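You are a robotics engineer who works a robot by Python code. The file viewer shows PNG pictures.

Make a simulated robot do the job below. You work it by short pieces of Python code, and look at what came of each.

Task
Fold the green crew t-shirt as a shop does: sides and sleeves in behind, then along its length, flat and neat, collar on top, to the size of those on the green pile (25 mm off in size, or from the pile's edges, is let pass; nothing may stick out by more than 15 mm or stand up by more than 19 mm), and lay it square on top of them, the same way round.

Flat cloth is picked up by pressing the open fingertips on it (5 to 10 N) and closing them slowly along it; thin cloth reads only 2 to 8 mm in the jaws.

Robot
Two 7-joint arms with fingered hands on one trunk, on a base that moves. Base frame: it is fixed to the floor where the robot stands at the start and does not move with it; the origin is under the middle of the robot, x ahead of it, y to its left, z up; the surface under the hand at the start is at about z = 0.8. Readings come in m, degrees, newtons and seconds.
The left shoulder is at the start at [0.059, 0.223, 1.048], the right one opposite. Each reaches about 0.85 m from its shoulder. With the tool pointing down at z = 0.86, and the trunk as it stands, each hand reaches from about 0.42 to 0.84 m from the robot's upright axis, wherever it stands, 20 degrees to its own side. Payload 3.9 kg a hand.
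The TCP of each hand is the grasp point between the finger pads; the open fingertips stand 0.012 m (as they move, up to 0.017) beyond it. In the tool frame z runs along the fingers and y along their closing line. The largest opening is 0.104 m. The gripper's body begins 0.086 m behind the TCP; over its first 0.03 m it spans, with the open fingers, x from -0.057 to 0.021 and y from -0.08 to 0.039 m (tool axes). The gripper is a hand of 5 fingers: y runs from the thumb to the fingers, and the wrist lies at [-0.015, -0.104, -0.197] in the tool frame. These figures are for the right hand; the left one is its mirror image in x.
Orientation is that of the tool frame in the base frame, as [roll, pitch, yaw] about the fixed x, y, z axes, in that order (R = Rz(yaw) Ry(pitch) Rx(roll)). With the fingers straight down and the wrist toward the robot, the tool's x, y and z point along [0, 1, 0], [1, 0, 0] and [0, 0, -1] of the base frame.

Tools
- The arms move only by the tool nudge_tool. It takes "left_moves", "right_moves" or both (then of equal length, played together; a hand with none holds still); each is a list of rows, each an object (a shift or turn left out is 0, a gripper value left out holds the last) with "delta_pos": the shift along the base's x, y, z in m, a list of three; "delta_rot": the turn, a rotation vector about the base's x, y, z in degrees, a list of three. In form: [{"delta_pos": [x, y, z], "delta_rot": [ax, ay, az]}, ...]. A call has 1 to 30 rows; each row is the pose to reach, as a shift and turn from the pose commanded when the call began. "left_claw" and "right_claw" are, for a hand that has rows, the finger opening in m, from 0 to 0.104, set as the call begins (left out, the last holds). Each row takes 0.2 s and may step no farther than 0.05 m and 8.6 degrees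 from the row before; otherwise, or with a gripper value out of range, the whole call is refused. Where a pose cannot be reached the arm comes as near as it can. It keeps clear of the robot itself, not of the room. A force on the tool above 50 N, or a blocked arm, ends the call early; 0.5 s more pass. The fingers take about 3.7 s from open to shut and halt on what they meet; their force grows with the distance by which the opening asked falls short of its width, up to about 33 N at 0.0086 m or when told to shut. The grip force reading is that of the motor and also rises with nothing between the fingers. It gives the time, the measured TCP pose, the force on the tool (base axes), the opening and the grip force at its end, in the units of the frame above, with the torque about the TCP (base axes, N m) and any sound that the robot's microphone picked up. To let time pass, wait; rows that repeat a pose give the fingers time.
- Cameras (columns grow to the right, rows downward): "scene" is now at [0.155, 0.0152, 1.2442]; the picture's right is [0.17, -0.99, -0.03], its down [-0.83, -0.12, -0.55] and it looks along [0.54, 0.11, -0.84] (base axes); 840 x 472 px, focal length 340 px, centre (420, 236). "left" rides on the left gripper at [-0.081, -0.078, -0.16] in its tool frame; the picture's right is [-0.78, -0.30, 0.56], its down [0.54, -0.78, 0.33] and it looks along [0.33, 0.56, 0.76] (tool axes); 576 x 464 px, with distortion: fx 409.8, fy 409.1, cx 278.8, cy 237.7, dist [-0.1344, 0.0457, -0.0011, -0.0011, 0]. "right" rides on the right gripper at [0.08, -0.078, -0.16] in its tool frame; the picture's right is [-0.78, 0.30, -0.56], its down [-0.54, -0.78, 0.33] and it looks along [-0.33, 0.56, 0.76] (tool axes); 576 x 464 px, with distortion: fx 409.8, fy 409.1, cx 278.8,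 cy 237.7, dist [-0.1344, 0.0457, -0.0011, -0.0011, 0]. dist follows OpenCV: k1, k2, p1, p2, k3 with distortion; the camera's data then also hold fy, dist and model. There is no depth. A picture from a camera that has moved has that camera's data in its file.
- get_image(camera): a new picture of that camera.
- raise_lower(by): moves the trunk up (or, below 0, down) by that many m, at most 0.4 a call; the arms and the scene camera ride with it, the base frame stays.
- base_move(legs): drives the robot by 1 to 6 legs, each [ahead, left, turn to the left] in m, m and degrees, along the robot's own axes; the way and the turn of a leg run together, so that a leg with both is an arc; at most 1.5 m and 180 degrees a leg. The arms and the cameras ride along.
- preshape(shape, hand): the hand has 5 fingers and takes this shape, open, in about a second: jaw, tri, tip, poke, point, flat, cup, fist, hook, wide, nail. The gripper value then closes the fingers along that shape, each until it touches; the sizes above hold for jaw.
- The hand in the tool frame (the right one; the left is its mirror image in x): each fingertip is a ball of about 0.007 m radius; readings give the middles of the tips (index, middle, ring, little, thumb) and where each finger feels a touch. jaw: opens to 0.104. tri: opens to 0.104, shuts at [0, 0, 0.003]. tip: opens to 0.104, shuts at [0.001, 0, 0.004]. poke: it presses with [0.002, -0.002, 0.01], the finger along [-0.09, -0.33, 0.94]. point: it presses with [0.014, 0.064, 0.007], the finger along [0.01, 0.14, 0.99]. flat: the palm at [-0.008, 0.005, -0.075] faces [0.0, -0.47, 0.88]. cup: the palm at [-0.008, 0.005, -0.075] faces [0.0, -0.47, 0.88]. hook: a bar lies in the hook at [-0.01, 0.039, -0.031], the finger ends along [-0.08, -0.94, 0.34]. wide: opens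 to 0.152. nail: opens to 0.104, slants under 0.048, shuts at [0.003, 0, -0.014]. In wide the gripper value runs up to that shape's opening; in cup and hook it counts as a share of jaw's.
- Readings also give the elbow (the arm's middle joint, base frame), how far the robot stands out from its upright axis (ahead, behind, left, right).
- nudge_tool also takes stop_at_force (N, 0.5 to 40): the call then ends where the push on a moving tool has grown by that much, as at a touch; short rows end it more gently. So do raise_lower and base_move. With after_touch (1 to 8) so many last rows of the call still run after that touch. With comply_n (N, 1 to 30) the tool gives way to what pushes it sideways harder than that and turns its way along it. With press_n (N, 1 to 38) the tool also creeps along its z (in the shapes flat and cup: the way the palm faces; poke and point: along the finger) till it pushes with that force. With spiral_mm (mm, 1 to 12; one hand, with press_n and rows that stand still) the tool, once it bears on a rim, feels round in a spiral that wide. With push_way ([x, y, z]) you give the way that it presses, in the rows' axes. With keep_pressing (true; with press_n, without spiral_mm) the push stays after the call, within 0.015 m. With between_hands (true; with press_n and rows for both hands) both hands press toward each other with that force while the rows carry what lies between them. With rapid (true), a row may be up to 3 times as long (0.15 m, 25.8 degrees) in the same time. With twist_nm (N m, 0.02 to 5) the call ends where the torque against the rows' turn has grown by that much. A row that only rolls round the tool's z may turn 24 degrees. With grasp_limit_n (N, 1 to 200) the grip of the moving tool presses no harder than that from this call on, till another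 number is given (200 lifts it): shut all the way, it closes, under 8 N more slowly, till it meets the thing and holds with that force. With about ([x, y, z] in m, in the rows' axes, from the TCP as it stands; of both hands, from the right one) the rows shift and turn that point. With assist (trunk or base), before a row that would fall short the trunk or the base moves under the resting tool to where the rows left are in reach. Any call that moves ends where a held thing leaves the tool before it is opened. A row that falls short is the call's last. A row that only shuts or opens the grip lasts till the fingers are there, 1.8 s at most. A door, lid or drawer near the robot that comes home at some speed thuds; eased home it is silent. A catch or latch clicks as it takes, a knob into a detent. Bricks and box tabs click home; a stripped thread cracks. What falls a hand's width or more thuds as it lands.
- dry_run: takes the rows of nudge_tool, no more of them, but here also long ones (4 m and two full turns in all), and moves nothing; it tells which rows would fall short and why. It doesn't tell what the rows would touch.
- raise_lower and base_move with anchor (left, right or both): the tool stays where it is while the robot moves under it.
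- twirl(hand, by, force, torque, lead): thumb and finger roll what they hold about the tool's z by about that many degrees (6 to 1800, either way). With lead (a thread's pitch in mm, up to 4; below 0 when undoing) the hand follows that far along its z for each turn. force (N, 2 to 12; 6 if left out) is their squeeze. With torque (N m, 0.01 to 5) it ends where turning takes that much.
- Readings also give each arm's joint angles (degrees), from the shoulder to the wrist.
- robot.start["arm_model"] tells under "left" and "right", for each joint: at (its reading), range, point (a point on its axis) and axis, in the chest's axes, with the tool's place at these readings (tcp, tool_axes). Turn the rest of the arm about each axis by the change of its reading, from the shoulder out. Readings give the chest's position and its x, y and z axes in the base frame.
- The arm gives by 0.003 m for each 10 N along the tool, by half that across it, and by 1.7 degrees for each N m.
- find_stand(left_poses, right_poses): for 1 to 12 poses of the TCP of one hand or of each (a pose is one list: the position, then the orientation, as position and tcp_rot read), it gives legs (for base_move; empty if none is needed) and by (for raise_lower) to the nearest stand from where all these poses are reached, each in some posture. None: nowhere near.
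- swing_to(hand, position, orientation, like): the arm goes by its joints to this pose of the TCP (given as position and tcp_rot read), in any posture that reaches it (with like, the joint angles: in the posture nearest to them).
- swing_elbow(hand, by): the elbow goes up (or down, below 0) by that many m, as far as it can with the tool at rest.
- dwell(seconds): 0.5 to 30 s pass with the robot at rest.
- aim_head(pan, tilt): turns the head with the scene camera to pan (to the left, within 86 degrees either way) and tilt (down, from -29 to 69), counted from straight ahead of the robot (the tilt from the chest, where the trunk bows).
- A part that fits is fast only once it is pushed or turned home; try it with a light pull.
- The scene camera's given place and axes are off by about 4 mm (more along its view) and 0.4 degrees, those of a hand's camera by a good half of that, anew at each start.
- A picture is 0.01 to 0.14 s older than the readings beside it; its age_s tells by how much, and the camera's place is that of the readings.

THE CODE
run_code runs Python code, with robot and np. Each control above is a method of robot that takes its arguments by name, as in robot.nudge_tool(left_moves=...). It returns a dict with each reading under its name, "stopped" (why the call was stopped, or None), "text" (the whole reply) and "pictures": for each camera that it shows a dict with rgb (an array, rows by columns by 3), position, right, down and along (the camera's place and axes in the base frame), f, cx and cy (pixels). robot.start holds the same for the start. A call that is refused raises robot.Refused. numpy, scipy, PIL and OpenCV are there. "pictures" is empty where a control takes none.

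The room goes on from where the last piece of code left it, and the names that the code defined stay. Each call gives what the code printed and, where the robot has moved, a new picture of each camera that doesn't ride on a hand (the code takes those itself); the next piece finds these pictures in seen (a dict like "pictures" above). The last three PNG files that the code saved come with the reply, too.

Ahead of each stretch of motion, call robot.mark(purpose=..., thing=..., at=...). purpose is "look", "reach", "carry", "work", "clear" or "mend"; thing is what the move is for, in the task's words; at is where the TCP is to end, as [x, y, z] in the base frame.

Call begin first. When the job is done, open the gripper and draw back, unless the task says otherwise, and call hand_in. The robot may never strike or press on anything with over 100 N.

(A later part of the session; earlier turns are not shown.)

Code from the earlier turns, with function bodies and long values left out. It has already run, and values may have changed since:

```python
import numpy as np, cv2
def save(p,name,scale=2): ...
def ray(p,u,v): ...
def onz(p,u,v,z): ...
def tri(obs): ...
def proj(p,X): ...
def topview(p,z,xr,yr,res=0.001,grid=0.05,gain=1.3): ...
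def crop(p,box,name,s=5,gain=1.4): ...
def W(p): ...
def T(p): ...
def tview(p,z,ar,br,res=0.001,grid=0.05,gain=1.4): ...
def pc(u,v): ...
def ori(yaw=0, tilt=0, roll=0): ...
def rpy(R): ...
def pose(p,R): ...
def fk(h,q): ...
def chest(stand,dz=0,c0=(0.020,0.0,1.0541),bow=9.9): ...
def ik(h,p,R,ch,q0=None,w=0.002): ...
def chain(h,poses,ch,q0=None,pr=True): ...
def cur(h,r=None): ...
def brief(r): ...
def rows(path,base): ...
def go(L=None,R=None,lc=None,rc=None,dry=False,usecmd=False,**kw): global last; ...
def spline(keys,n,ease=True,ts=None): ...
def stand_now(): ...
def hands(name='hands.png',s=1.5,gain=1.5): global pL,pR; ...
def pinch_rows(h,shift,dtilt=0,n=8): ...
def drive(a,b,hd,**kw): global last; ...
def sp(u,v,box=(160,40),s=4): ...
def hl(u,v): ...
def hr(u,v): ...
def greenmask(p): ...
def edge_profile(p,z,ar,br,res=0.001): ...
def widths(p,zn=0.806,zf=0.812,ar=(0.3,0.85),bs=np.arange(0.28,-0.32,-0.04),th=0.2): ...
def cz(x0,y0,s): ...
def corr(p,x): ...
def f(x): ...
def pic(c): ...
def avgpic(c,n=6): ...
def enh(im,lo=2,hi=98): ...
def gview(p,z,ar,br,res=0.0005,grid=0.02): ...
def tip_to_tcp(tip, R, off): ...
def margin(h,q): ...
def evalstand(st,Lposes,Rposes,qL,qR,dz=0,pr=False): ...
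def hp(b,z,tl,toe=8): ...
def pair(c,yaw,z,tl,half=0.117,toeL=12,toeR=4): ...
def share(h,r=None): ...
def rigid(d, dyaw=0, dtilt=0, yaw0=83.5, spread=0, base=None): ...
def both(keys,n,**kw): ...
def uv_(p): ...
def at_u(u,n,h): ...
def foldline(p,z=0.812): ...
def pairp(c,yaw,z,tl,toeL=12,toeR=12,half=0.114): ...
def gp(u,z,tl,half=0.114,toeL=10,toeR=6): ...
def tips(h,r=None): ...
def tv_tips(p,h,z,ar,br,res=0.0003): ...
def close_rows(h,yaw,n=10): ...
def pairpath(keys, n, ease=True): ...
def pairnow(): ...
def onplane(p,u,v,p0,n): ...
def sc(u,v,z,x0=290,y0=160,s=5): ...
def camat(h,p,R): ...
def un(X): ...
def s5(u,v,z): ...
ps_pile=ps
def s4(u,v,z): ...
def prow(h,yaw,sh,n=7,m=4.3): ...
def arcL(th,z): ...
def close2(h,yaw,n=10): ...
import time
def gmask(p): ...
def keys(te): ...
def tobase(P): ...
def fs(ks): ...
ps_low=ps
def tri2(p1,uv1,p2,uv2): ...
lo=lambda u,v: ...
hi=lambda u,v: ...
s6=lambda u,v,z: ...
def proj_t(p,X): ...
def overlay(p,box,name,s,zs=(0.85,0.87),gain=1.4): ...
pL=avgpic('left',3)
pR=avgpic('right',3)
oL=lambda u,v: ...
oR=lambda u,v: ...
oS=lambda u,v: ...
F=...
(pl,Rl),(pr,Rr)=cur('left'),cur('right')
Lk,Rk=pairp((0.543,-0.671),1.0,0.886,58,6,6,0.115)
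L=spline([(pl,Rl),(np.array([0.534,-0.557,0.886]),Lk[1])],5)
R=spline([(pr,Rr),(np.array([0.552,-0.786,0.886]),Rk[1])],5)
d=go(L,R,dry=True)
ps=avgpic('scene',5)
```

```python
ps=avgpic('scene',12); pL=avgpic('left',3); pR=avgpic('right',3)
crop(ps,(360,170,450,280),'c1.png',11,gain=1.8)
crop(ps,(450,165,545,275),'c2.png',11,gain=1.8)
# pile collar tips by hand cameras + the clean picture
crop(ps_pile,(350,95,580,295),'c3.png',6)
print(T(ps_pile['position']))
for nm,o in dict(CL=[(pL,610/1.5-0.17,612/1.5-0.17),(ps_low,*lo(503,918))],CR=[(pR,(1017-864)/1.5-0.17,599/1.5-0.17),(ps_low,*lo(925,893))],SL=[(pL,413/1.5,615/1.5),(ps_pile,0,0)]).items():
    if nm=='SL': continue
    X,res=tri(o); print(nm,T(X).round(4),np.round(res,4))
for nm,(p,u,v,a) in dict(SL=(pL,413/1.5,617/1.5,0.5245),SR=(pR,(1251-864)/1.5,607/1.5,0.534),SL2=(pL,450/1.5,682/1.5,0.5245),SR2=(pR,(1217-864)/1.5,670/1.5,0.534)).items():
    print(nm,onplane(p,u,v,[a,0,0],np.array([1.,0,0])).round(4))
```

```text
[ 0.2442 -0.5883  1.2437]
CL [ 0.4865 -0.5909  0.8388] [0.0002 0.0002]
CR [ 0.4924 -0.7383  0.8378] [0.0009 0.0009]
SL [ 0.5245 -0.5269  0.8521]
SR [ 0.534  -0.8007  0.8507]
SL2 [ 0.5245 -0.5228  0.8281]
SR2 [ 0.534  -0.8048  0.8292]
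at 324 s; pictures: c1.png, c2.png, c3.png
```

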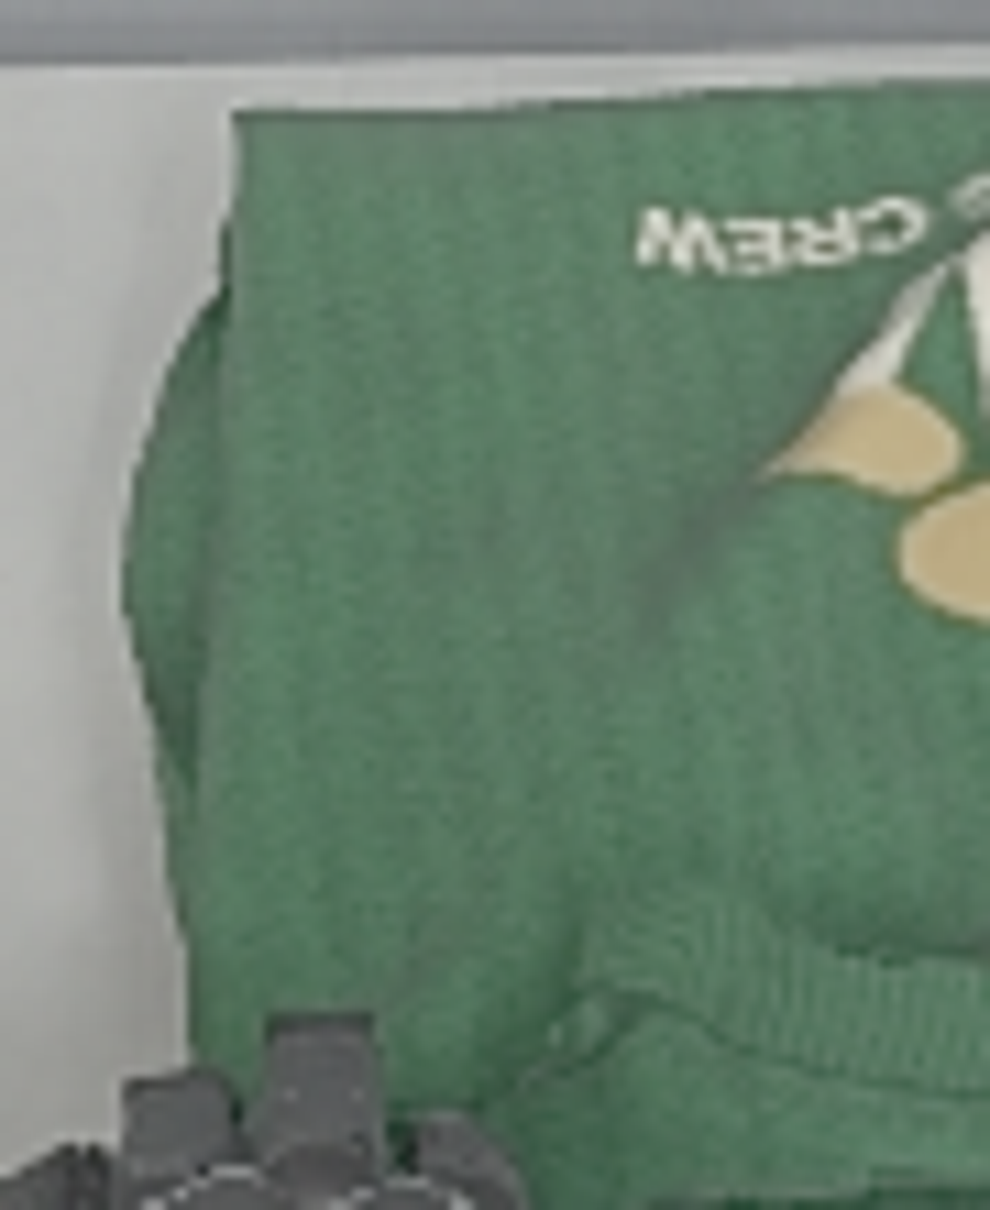

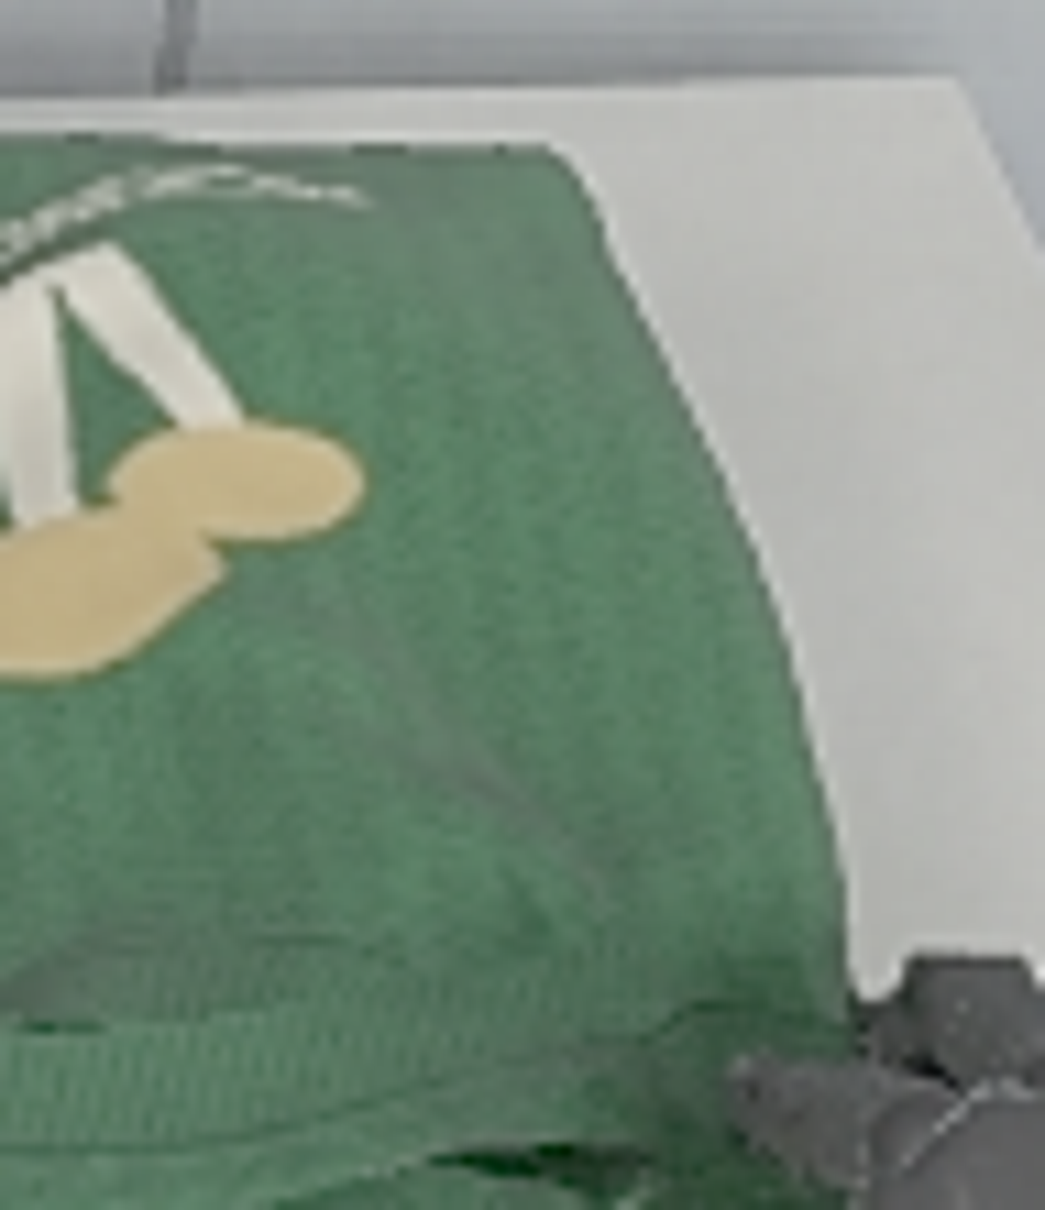

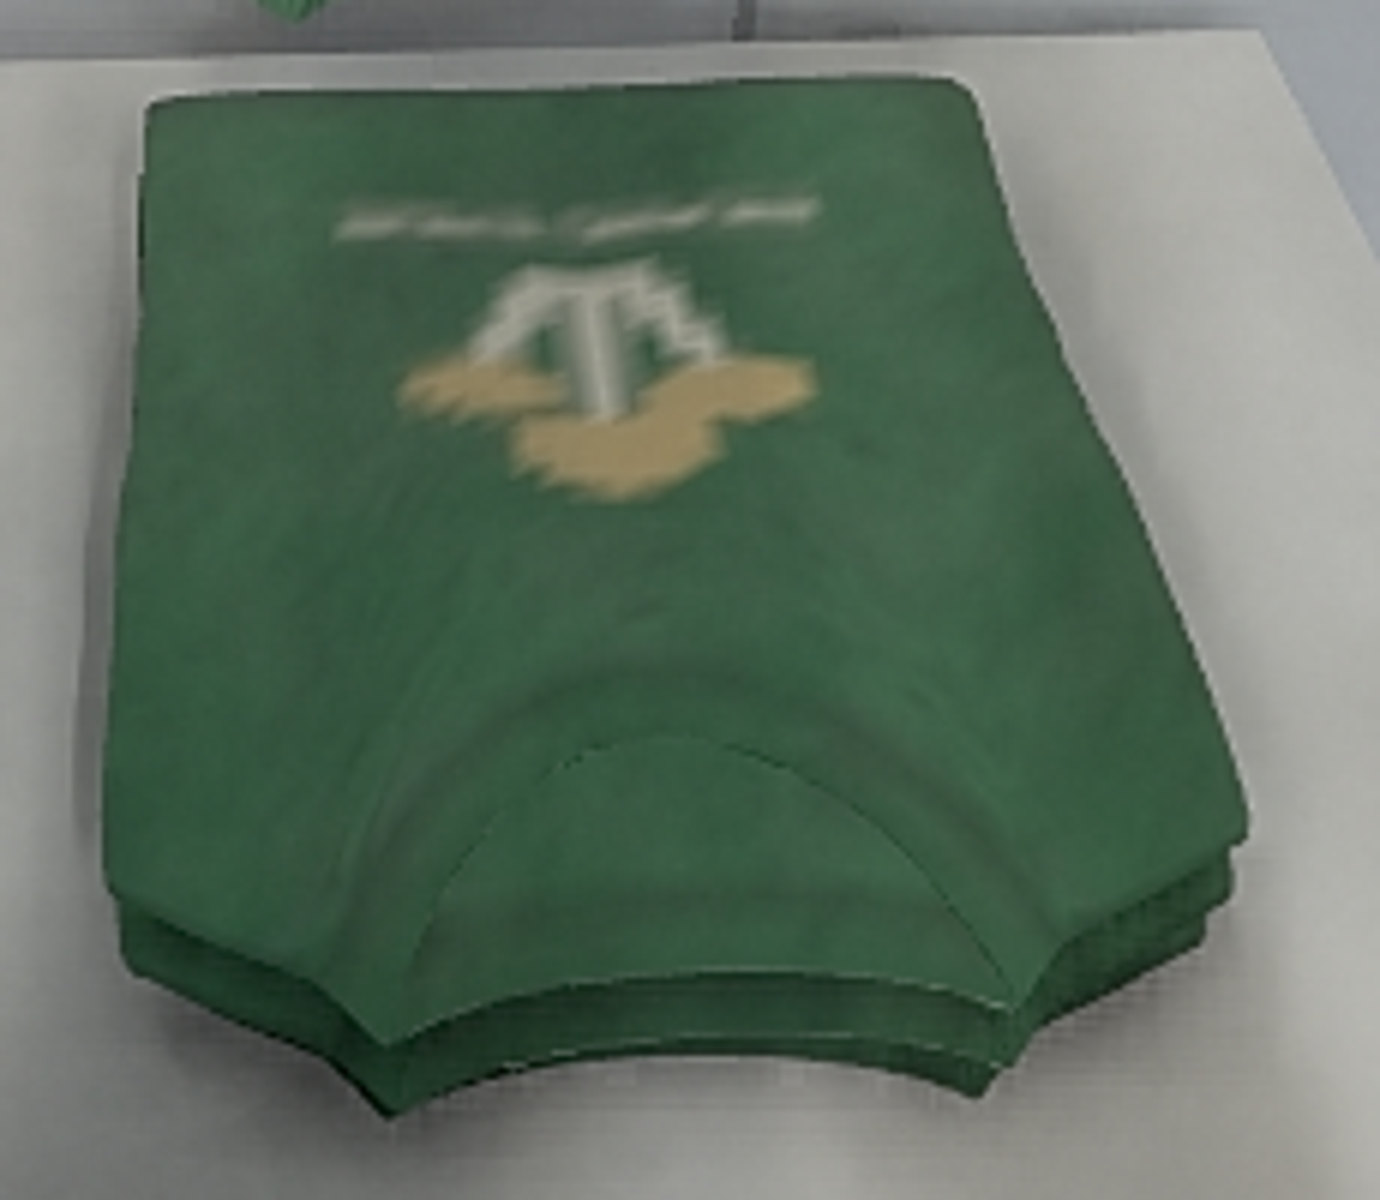

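```python
k0=pairnow(); print(np.round(k0,3))
for at,tl in ((0.83,50),(0.84,55),(0.82,45)):
    K=[k0,(0.575,-0.671,0.93,3.3,56,6,6,0.117),(0.645,-0.671,1.0,3,54,6,6,0.119),(0.72,-0.670,1.073,3,max(tl,52),5,5,0.120),(0.785,-0.669,1.135,3,tl,5,5,0.120),(at,-0.668,1.195,3,tl,5,5,0.120)]
    L,R=pairpath(K,18); print(at,tl); go(L,R,dry=True)
```

```text
[ 0.543 -0.672  0.886  4.361 58.022  7.647  4.2    0.114]
0.83 50
every row is in reach
left fingertips at the last pose, as now bent (base frame): [[0.922, -0.389, 1.196], [0.917, -0.372, 1.196], [0.908, -0.356, 1.196], [0.897, -0.344, 1.207], [0.908, -0.384, 1.185]]
right fingertips at the last pose, as now bent (base frame): [[0.975, -0.608, 1.196], [0.978, -0.627, 1.194], [0.979, -0.643, 1.196], [0.974, -0.66, 1.207], [0.963, -0.617, 1.184]]
0.84 55
every row is in reach
left fingertips at the last pose, as now bent (base frame): [[0.931, -0.387, 1.197], [0.927, -0.37, 1.197], [0.917, -0.354, 1.196], [0.905, -0.342, 1.206], [0.919, -0.382, 1.185]]
right fingertips at the last pose, as now bent (base frame): [[0.985, -0.606, 1.196], [0.988, -0.625, 1.194], [0.988, -0.641, 1.196], [0.983, -0.658, 1.206], [0.974, -0.615, 1.184]]
0.82 45
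every row is in reach
left fingertips at the last pose, as now bent (base frame): [[0.912, -0.391, 1.196], [0.907, -0.373, 1.195], [0.898, -0.358, 1.196], [0.888, -0.345, 1.207], [0.897, -0.386, 1.186]]
right fingertips at the last pose, as now bent (base frame): [[0.965, -0.61, 1.195], [0.968, -0.629, 1.193], [0.969, -0.645, 1.196], [0.966, -0.661, 1.207], [0.953, -0.619, 1.185]]
at 324 s; pictures: scene
```

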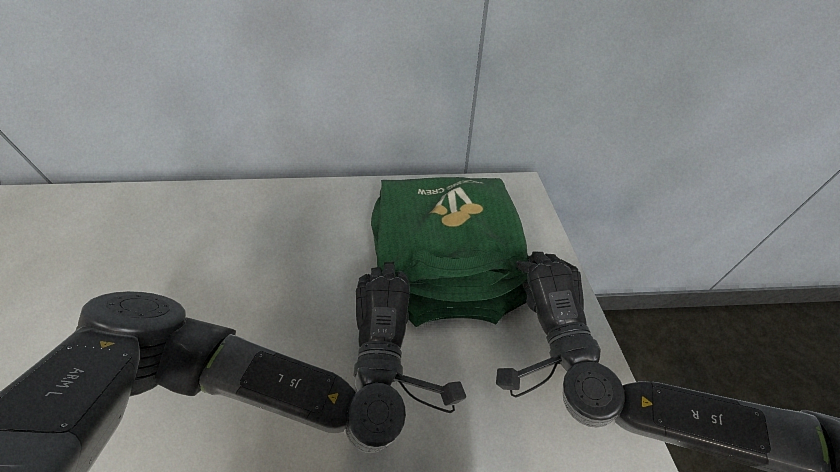

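```python
robot.mark(purpose='mend',thing='green crew t-shirt',at=list(W(np.array([0.83,-0.668,1.197]))))
K=[k0,(0.575,-0.671,0.93,3.3,56,6,6,0.117),(0.645,-0.671,1.0,3,54,6,6,0.119),(0.72,-0.670,1.073,3,51,5,5,0.120),(0.787,-0.669,1.137,2.5,48,5,5,0.120),(0.83,-0.668,1.197,2,46,5,5,0.120)]
L,R=pairpath(K,18)
d=go(L,R,dry=True)
if 'short' not in d['text']: go(L,R)
time.sleep(0.5)
ps=avgpic('scene',5)
overlay(ps,(330,0,600,350),'o.png',4,zs=(0.85,))
hands()
```

```text
every row is in reach
left fingertips at the last pose, as now bent (base frame): [[0.924, -0.389, 1.198], [0.919, -0.371, 1.198], [0.91, -0.355, 1.198], [0.9, -0.343, 1.209], [0.909, -0.383, 1.188]]
right fingertips at the last pose, as now bent (base frame): [[0.973, -0.608, 1.197], [0.976, -0.627, 1.195], [0.976, -0.644, 1.198], [0.973, -0.66, 1.209], [0.961, -0.618, 1.187]]
t 328.2 stopped None
  left [ 0.827  -0.5475  1.1966] yaw,tilt,roll [-5.2 46.   5.3] F [ 0.1 -0.1  0. ] w 0.0 gf 33.4 q [ 94  17 -72  74  14 -62  62]
  right [ 0.8356 -0.7873  1.1965] yaw,tilt,roll [ 9.  46.  -4.8] F [ 0.9  0.5 -0.2] w 0.0 gf 33.0 q [ 98  33 -80  73  31 -38  54]
  | left joints allow a turn about the tool's z of: [100.0, -80.0]
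  | right joints allow a turn about the tool's z of: [100.0, -20.0]
at 330 s; pictures: scene, o.png, hands.png
```

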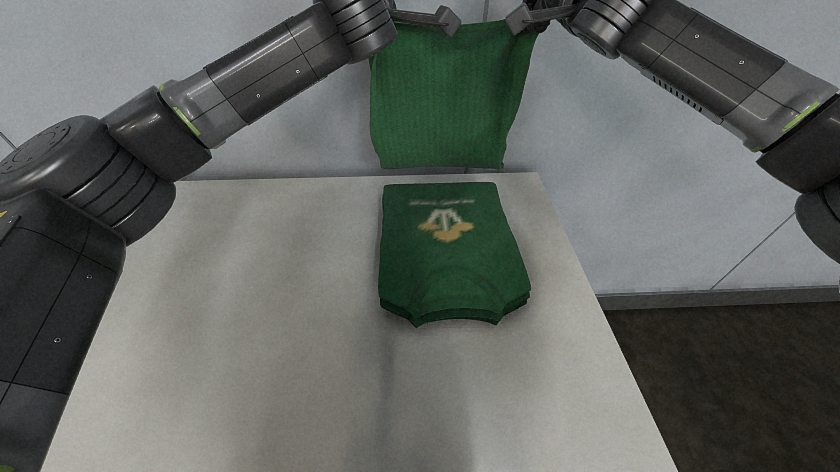

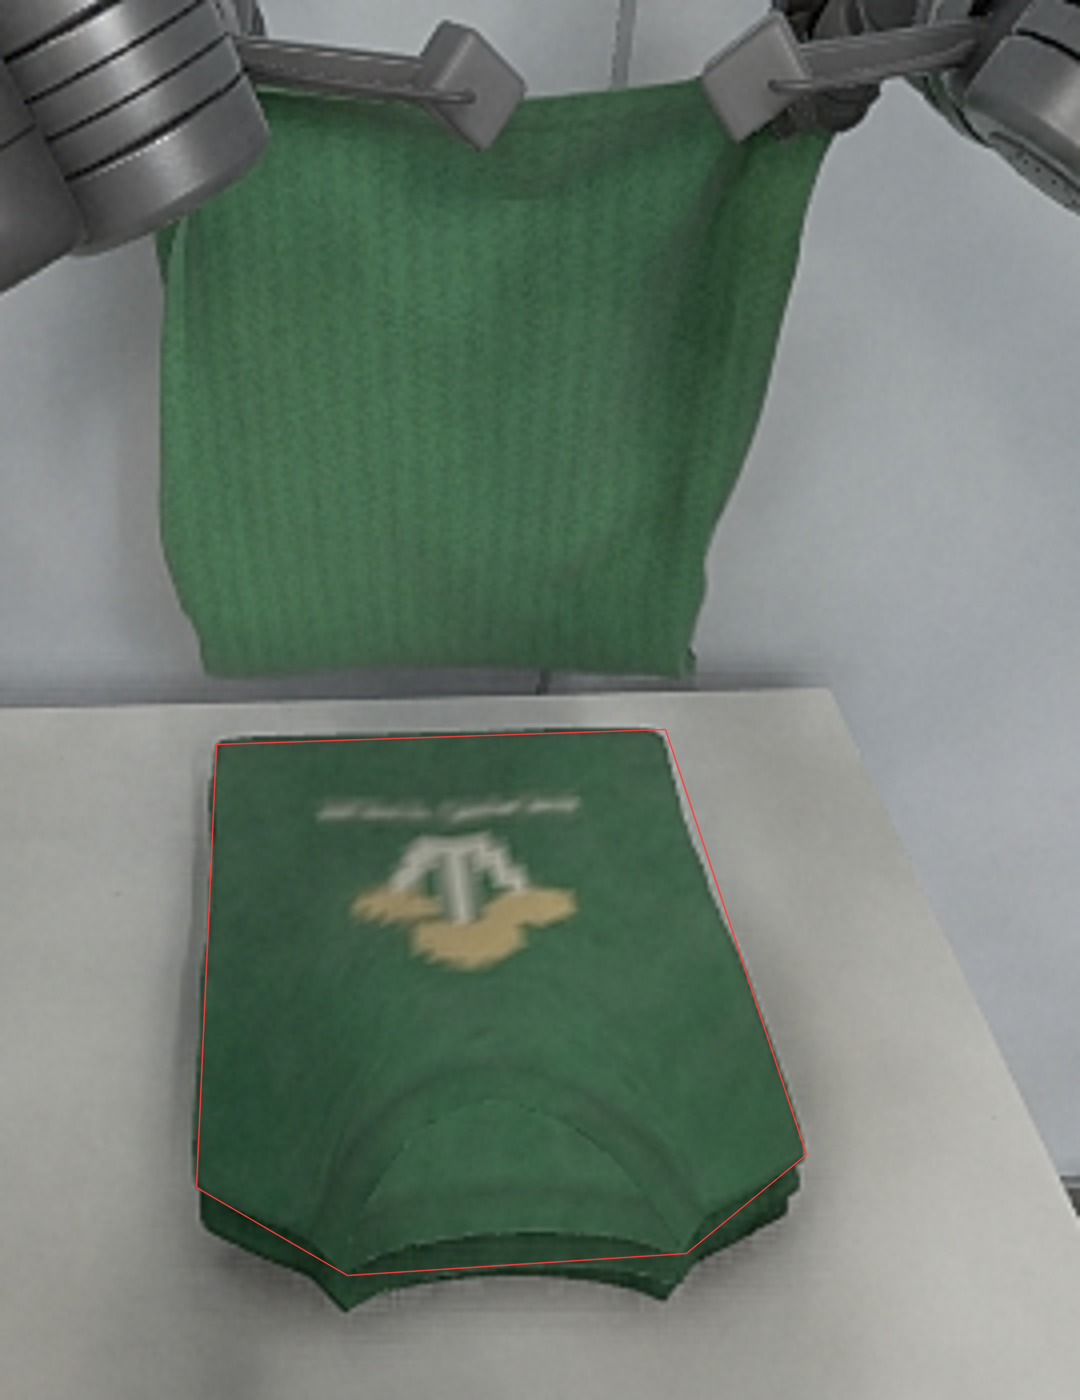

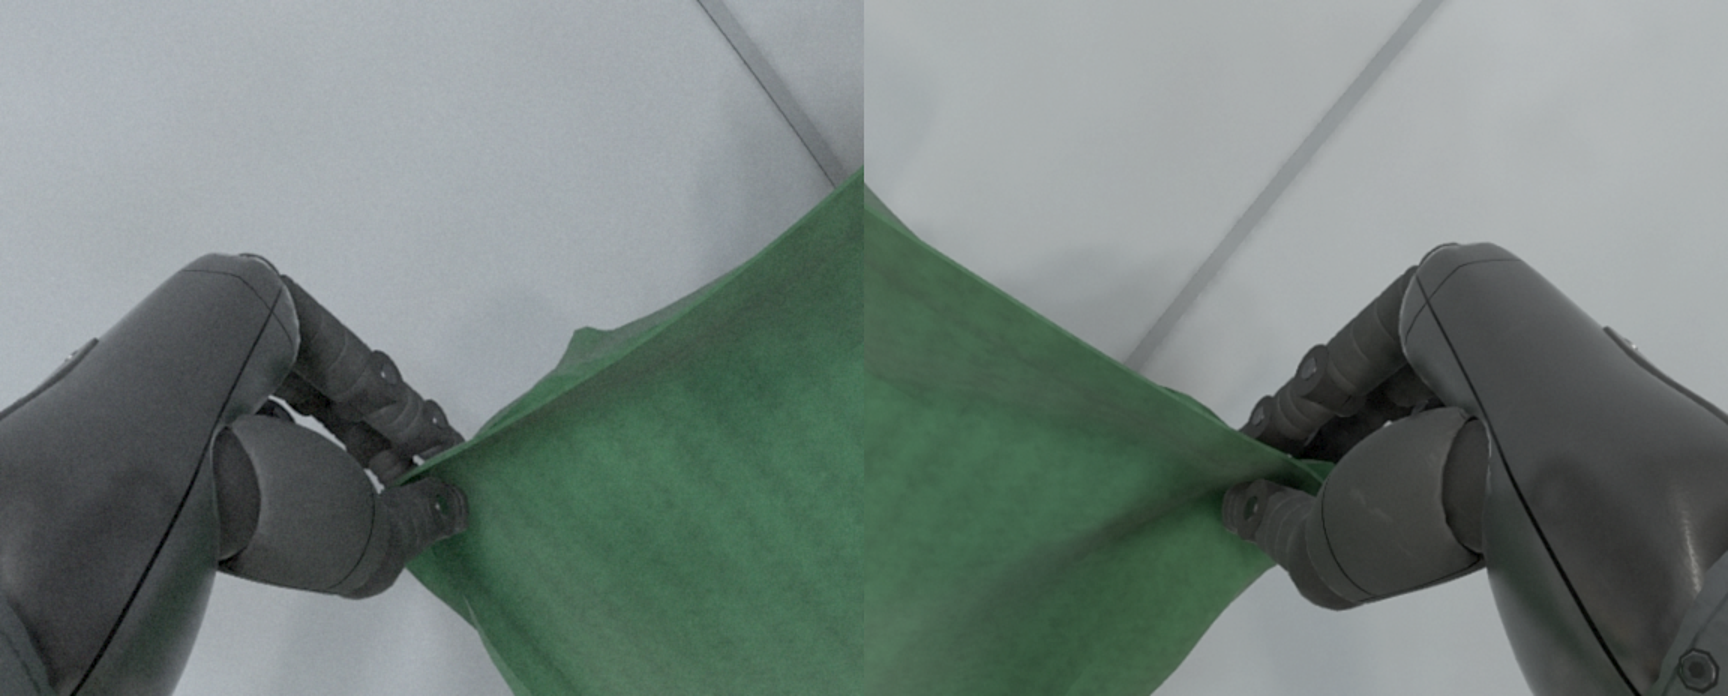

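```python
ps=avgpic('scene',8); ps_hang2=ps
m=gmask(ps)
for v in range(40,172,8):
    u=np.where(m[v,350:560])[0]+350
    if len(u)<20: continue
    A=onplane(ps,u.min()-0.5,v,[0.83,0,0],np.array([1.,0,0])); B=onplane(ps,u.max()+0.5,v,[0.835,0,0],np.array([1.,0,0]))
    print(v,A[1:].round(3),B[1:].round(3),round(A[1]-B[1],3))
crop(ps,(355,10,555,190),'c.png',7,gain=1.7)
```

```text
40 [-0.562  1.169] [-0.807  1.166] 0.245
48 [-0.544  1.156] [-0.805  1.153] 0.261
56 [-0.522  1.143] [-0.804  1.14 ] 0.282
64 [-0.517  1.13 ] [-0.806  1.126] 0.289
72 [-0.518  1.116] [-0.805  1.112] 0.288
80 [-0.514  1.102] [-0.805  1.097] 0.291
88 [-0.513  1.087] [-0.805  1.082] 0.292
96 [-0.511  1.072] [-0.804  1.067] 0.293
104 [-0.509  1.056] [-0.804  1.051] 0.294
112 [-0.508  1.04 ] [-0.803  1.034] 0.295
120 [-0.506  1.023] [-0.799  1.017] 0.293
128 [-0.504  1.006] [-0.796  0.999] 0.292
136 [-0.504  0.987] [-0.793  0.98 ] 0.289
144 [-0.507  0.968] [-0.795  0.961] 0.288
152 [-0.511  0.949] [-0.796  0.94 ] 0.285
160 [-0.518  0.928] [-0.793  0.919] 0.275
at 330 s; pictures: c.png
```

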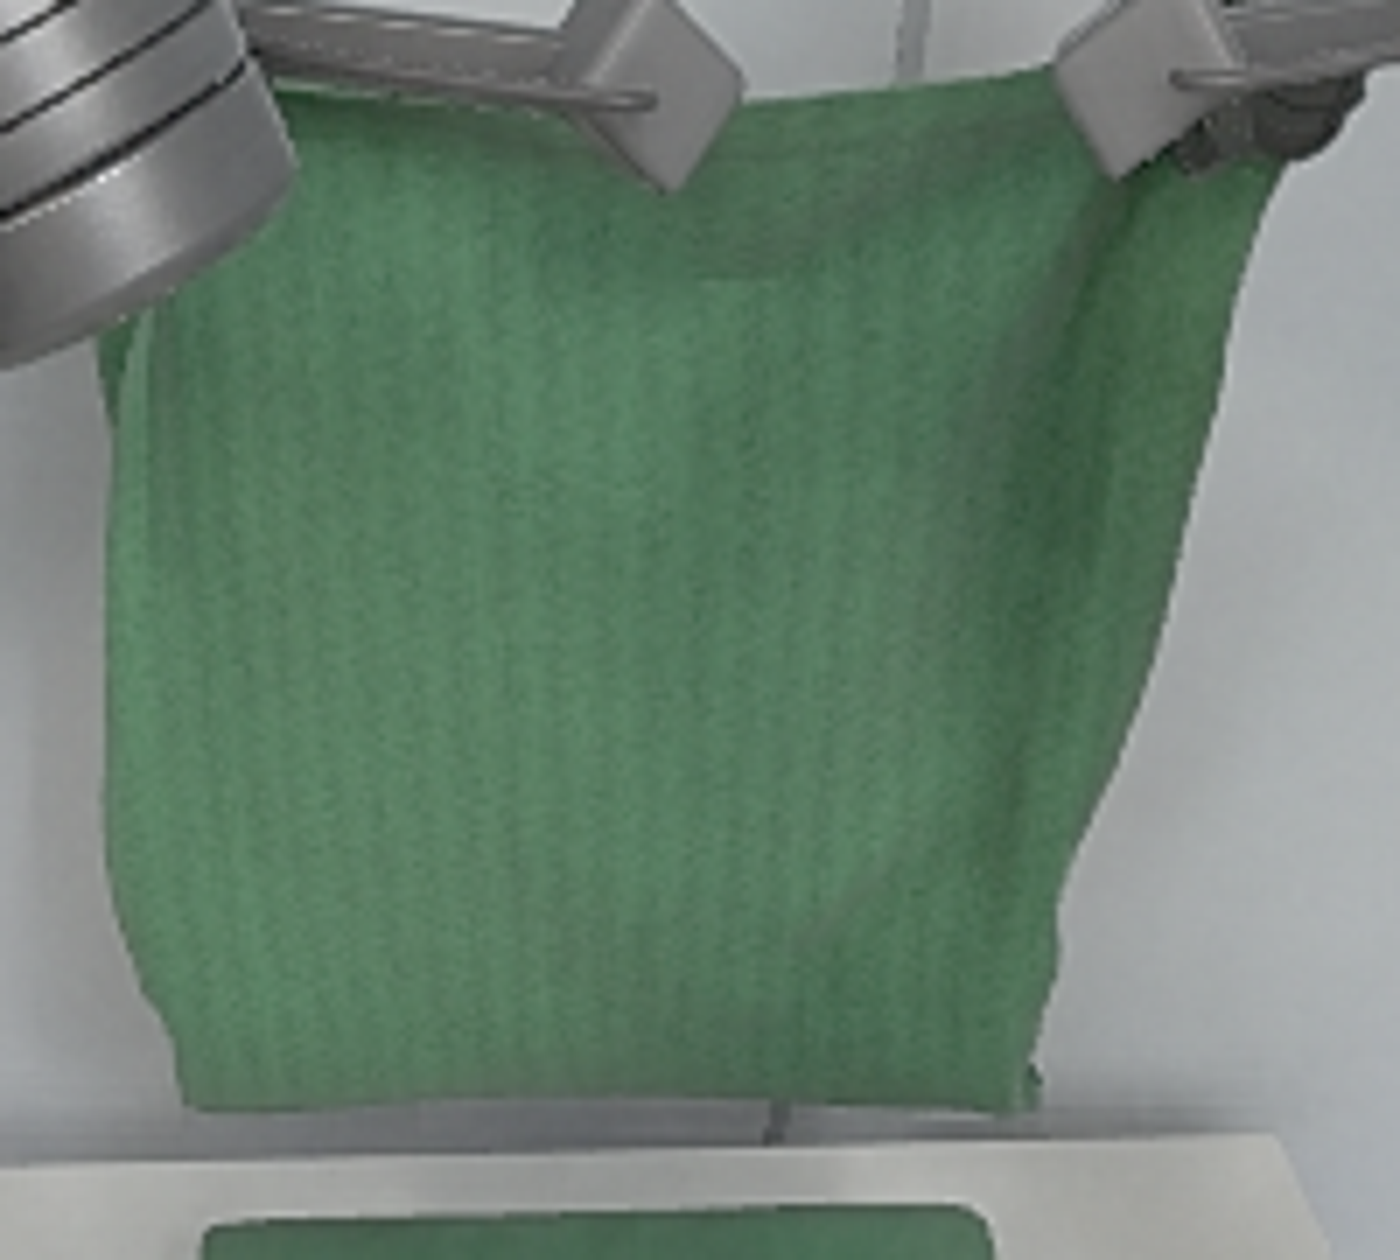

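```python
robot.mark(purpose='carry',thing='green crew t-shirt',at=list(W(np.array([0.553,-0.671,0.893]))))
k0=pairnow()
K=[k0,(0.838,-0.672,1.178,2,46,5,5,0.120),(0.830,-0.674,1.158,2,46,5,5,0.120),(0.776,-0.674,1.130,2.3,47,5,5,0.120),(0.709,-0.674,1.086,2.6,49,5,5,0.120),(0.63,-0.673,1.013,3,52,5,5,0.120),(0.582,-0.671,0.95,3,54,6,6,0.120),(0.560,-0.670,0.908,3,55,6,6,0.1195),(0.555,-0.670,0.893,3,56,6,6,0.119)]
L,R=pairpath(K,26)
print(np.array([0.5*(l[0]+r_[0]) for l,r_ in zip(L,R)]).round(3)[:8])
d=go(L,R,dry=True)
if 'short' not in d['text']: go(L,R)
ps=avgpic('scene',6)
overlay(ps,(330,140,600,350),'o.png',6,zs=(0.872,))
hands()
```

```text
[[ 0.836 -0.67   1.188]
 [ 0.838 -0.672  1.178]
 [ 0.834 -0.674  1.165]
 [ 0.825 -0.674  1.153]
 [ 0.813 -0.674  1.144]
 [ 0.797 -0.674  1.137]
 [ 0.78  -0.674  1.131]
 [ 0.763 -0.674  1.124]]
every row is in reach
left fingertips at the last pose, as now bent (base frame): [[0.65, -0.445, 0.895], [0.646, -0.427, 0.895], [0.637, -0.411, 0.895], [0.625, -0.399, 0.905], [0.638, -0.439, 0.883]]
right fingertips at the last pose, as now bent (base frame): [[0.703, -0.661, 0.894], [0.707, -0.68, 0.893], [0.707, -0.697, 0.895], [0.702, -0.713, 0.905], [0.693, -0.671, 0.882]]
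t 336.1 stopped None
  left [ 0.5478 -0.5516  0.893 ] yaw,tilt,roll [-8.  55.4  9. ] F [0.5 0.2 0.7] w 0.0 gf 32.9 q [  58   27 -103  118  -44 -100   93]
  right [ 0.5596 -0.7899  0.8932] yaw,tilt,roll [13.3 55.4 -8.8] F [0.7 0.1 1.4] w 0.0 gf 32.8 q [ 43  59 -84 123 -54 -62 104]
  | left joints allow a turn about the tool's z of: [210.0, -90.0]
  | right joints allow a turn about the tool's z of: [150.0, -100.0]
at 339 s; pictures: scene, o.png, hands.png
```

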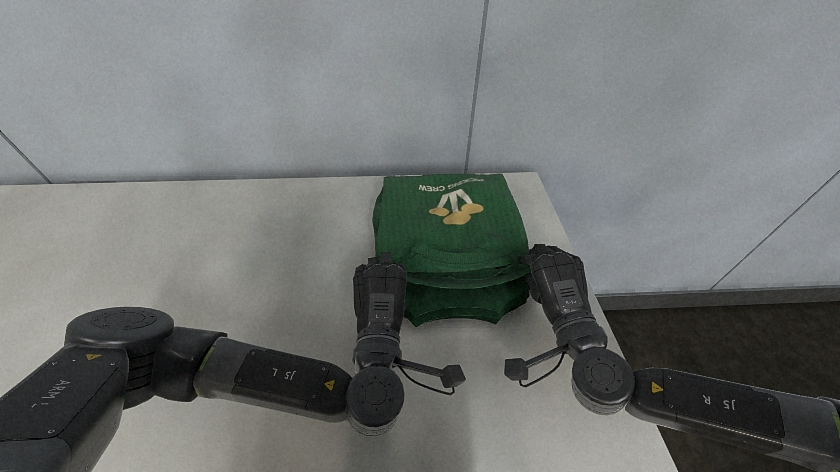

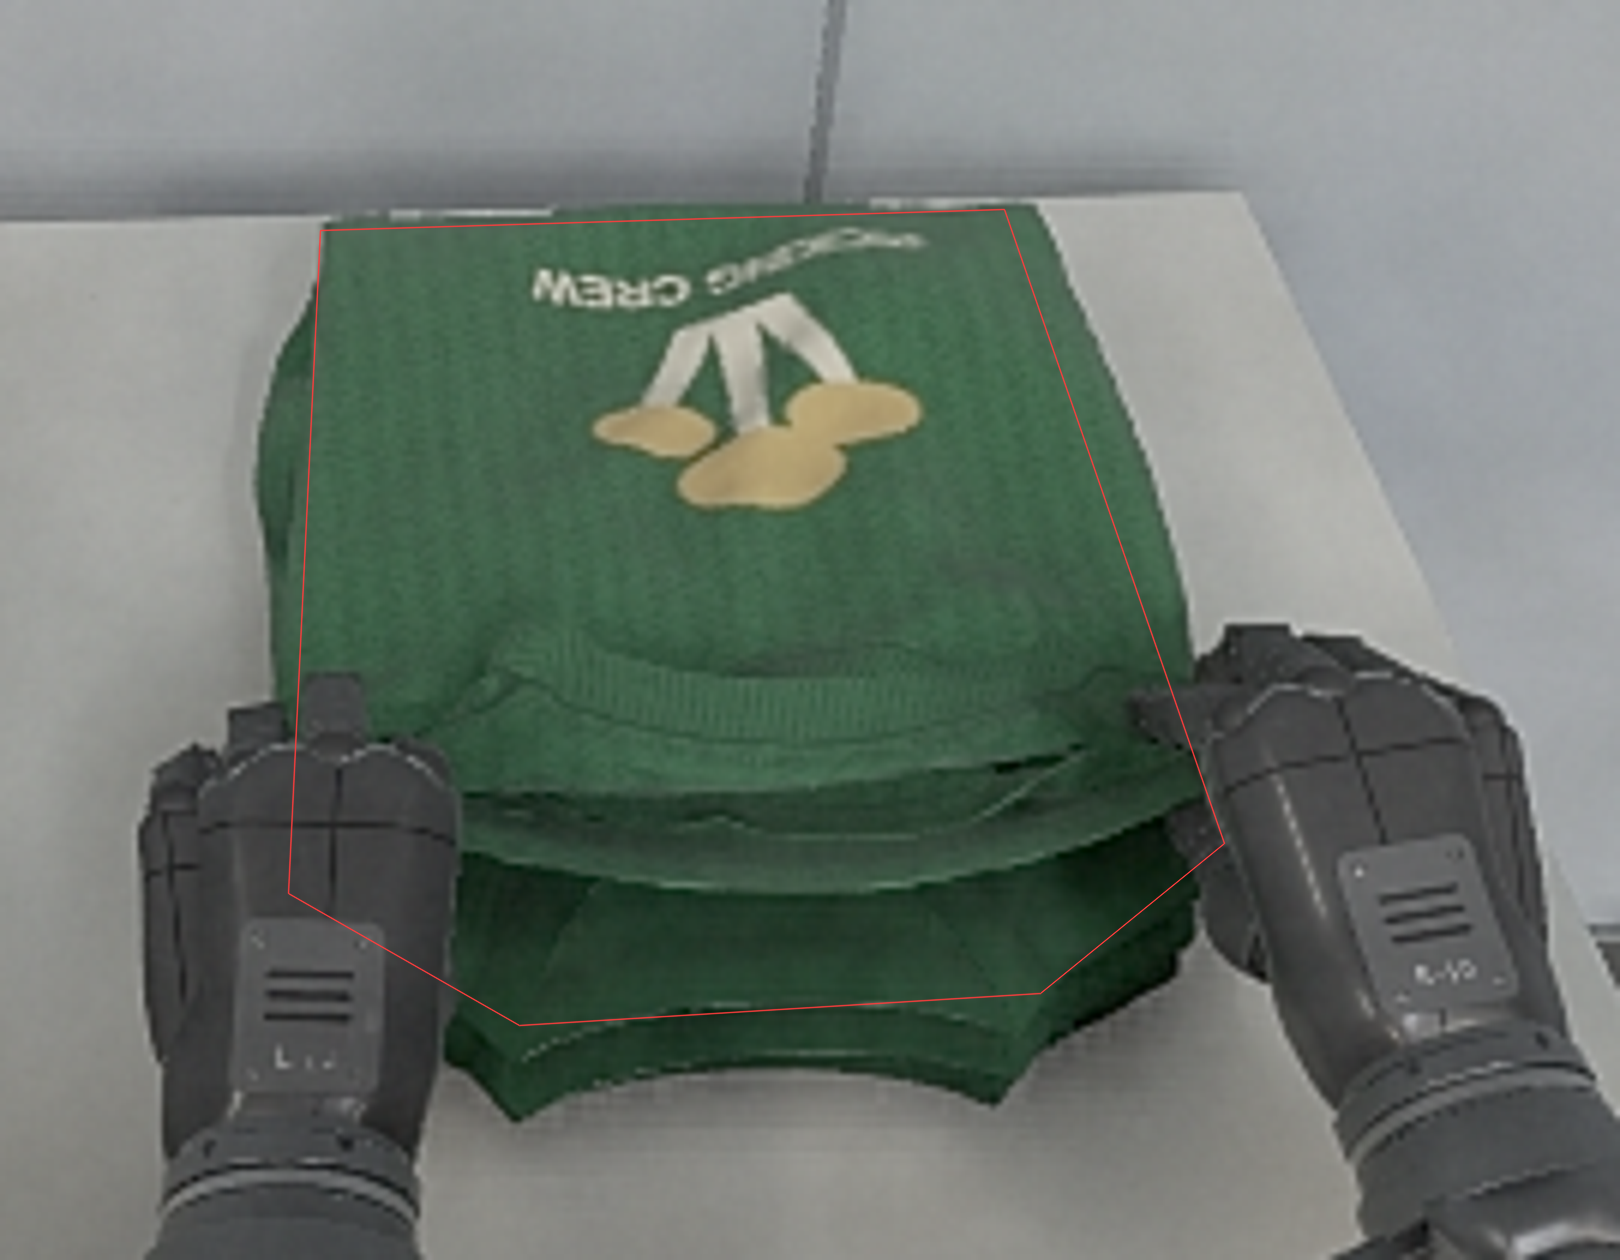

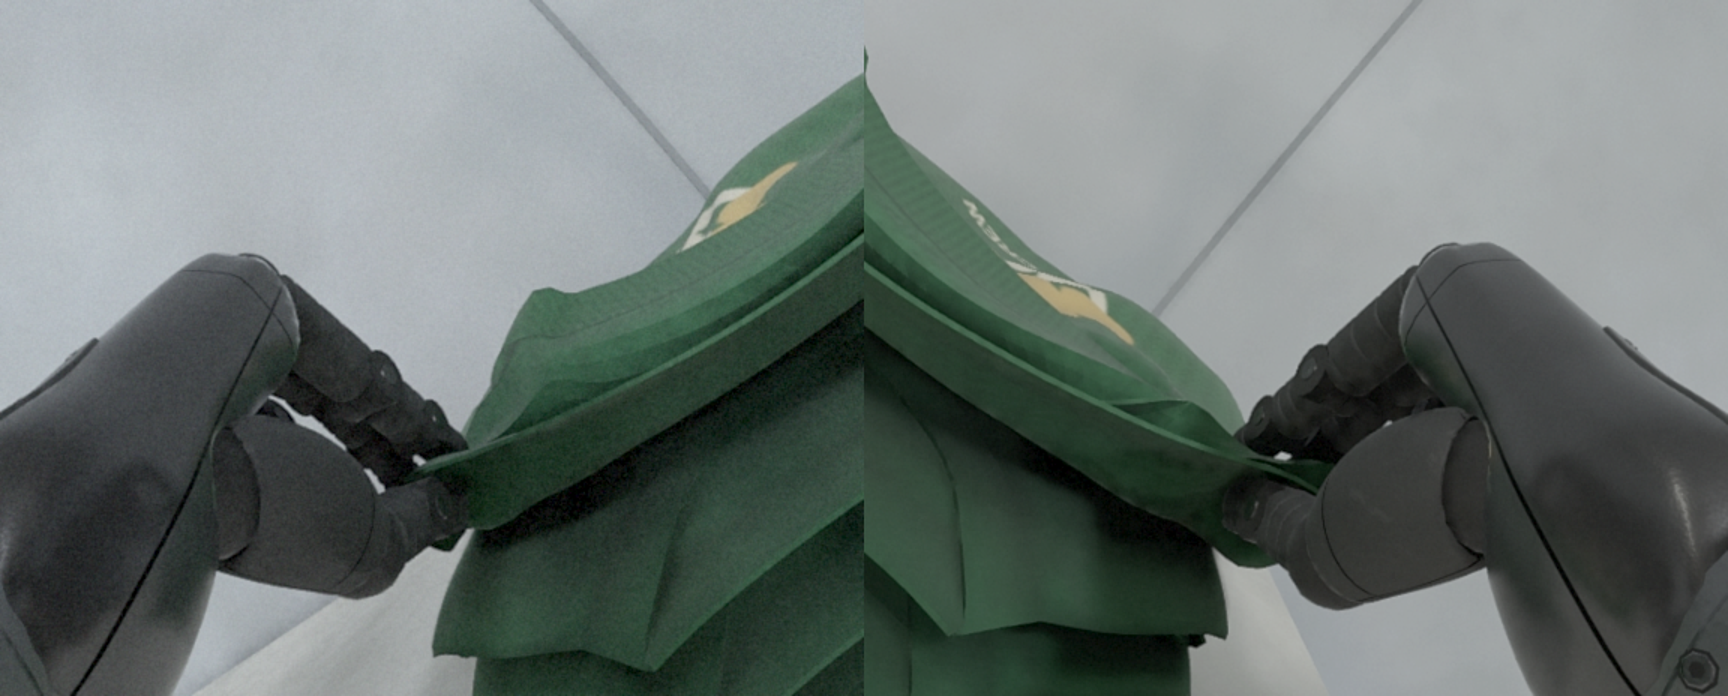

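```python
ps=avgpic('scene',12); pL=avgpic('left',3); pR=avgpic('right',3)
crop(pL,(400,40,576,220),'cl.png',6); crop(pR,(30,100,250,280),'cr.png',6)
crop(ps,(365,165,540,275),'cs.png',9,gain=1.7)
```

```text
at 341 s; pictures: cl.png, cr.png, cs.png
```

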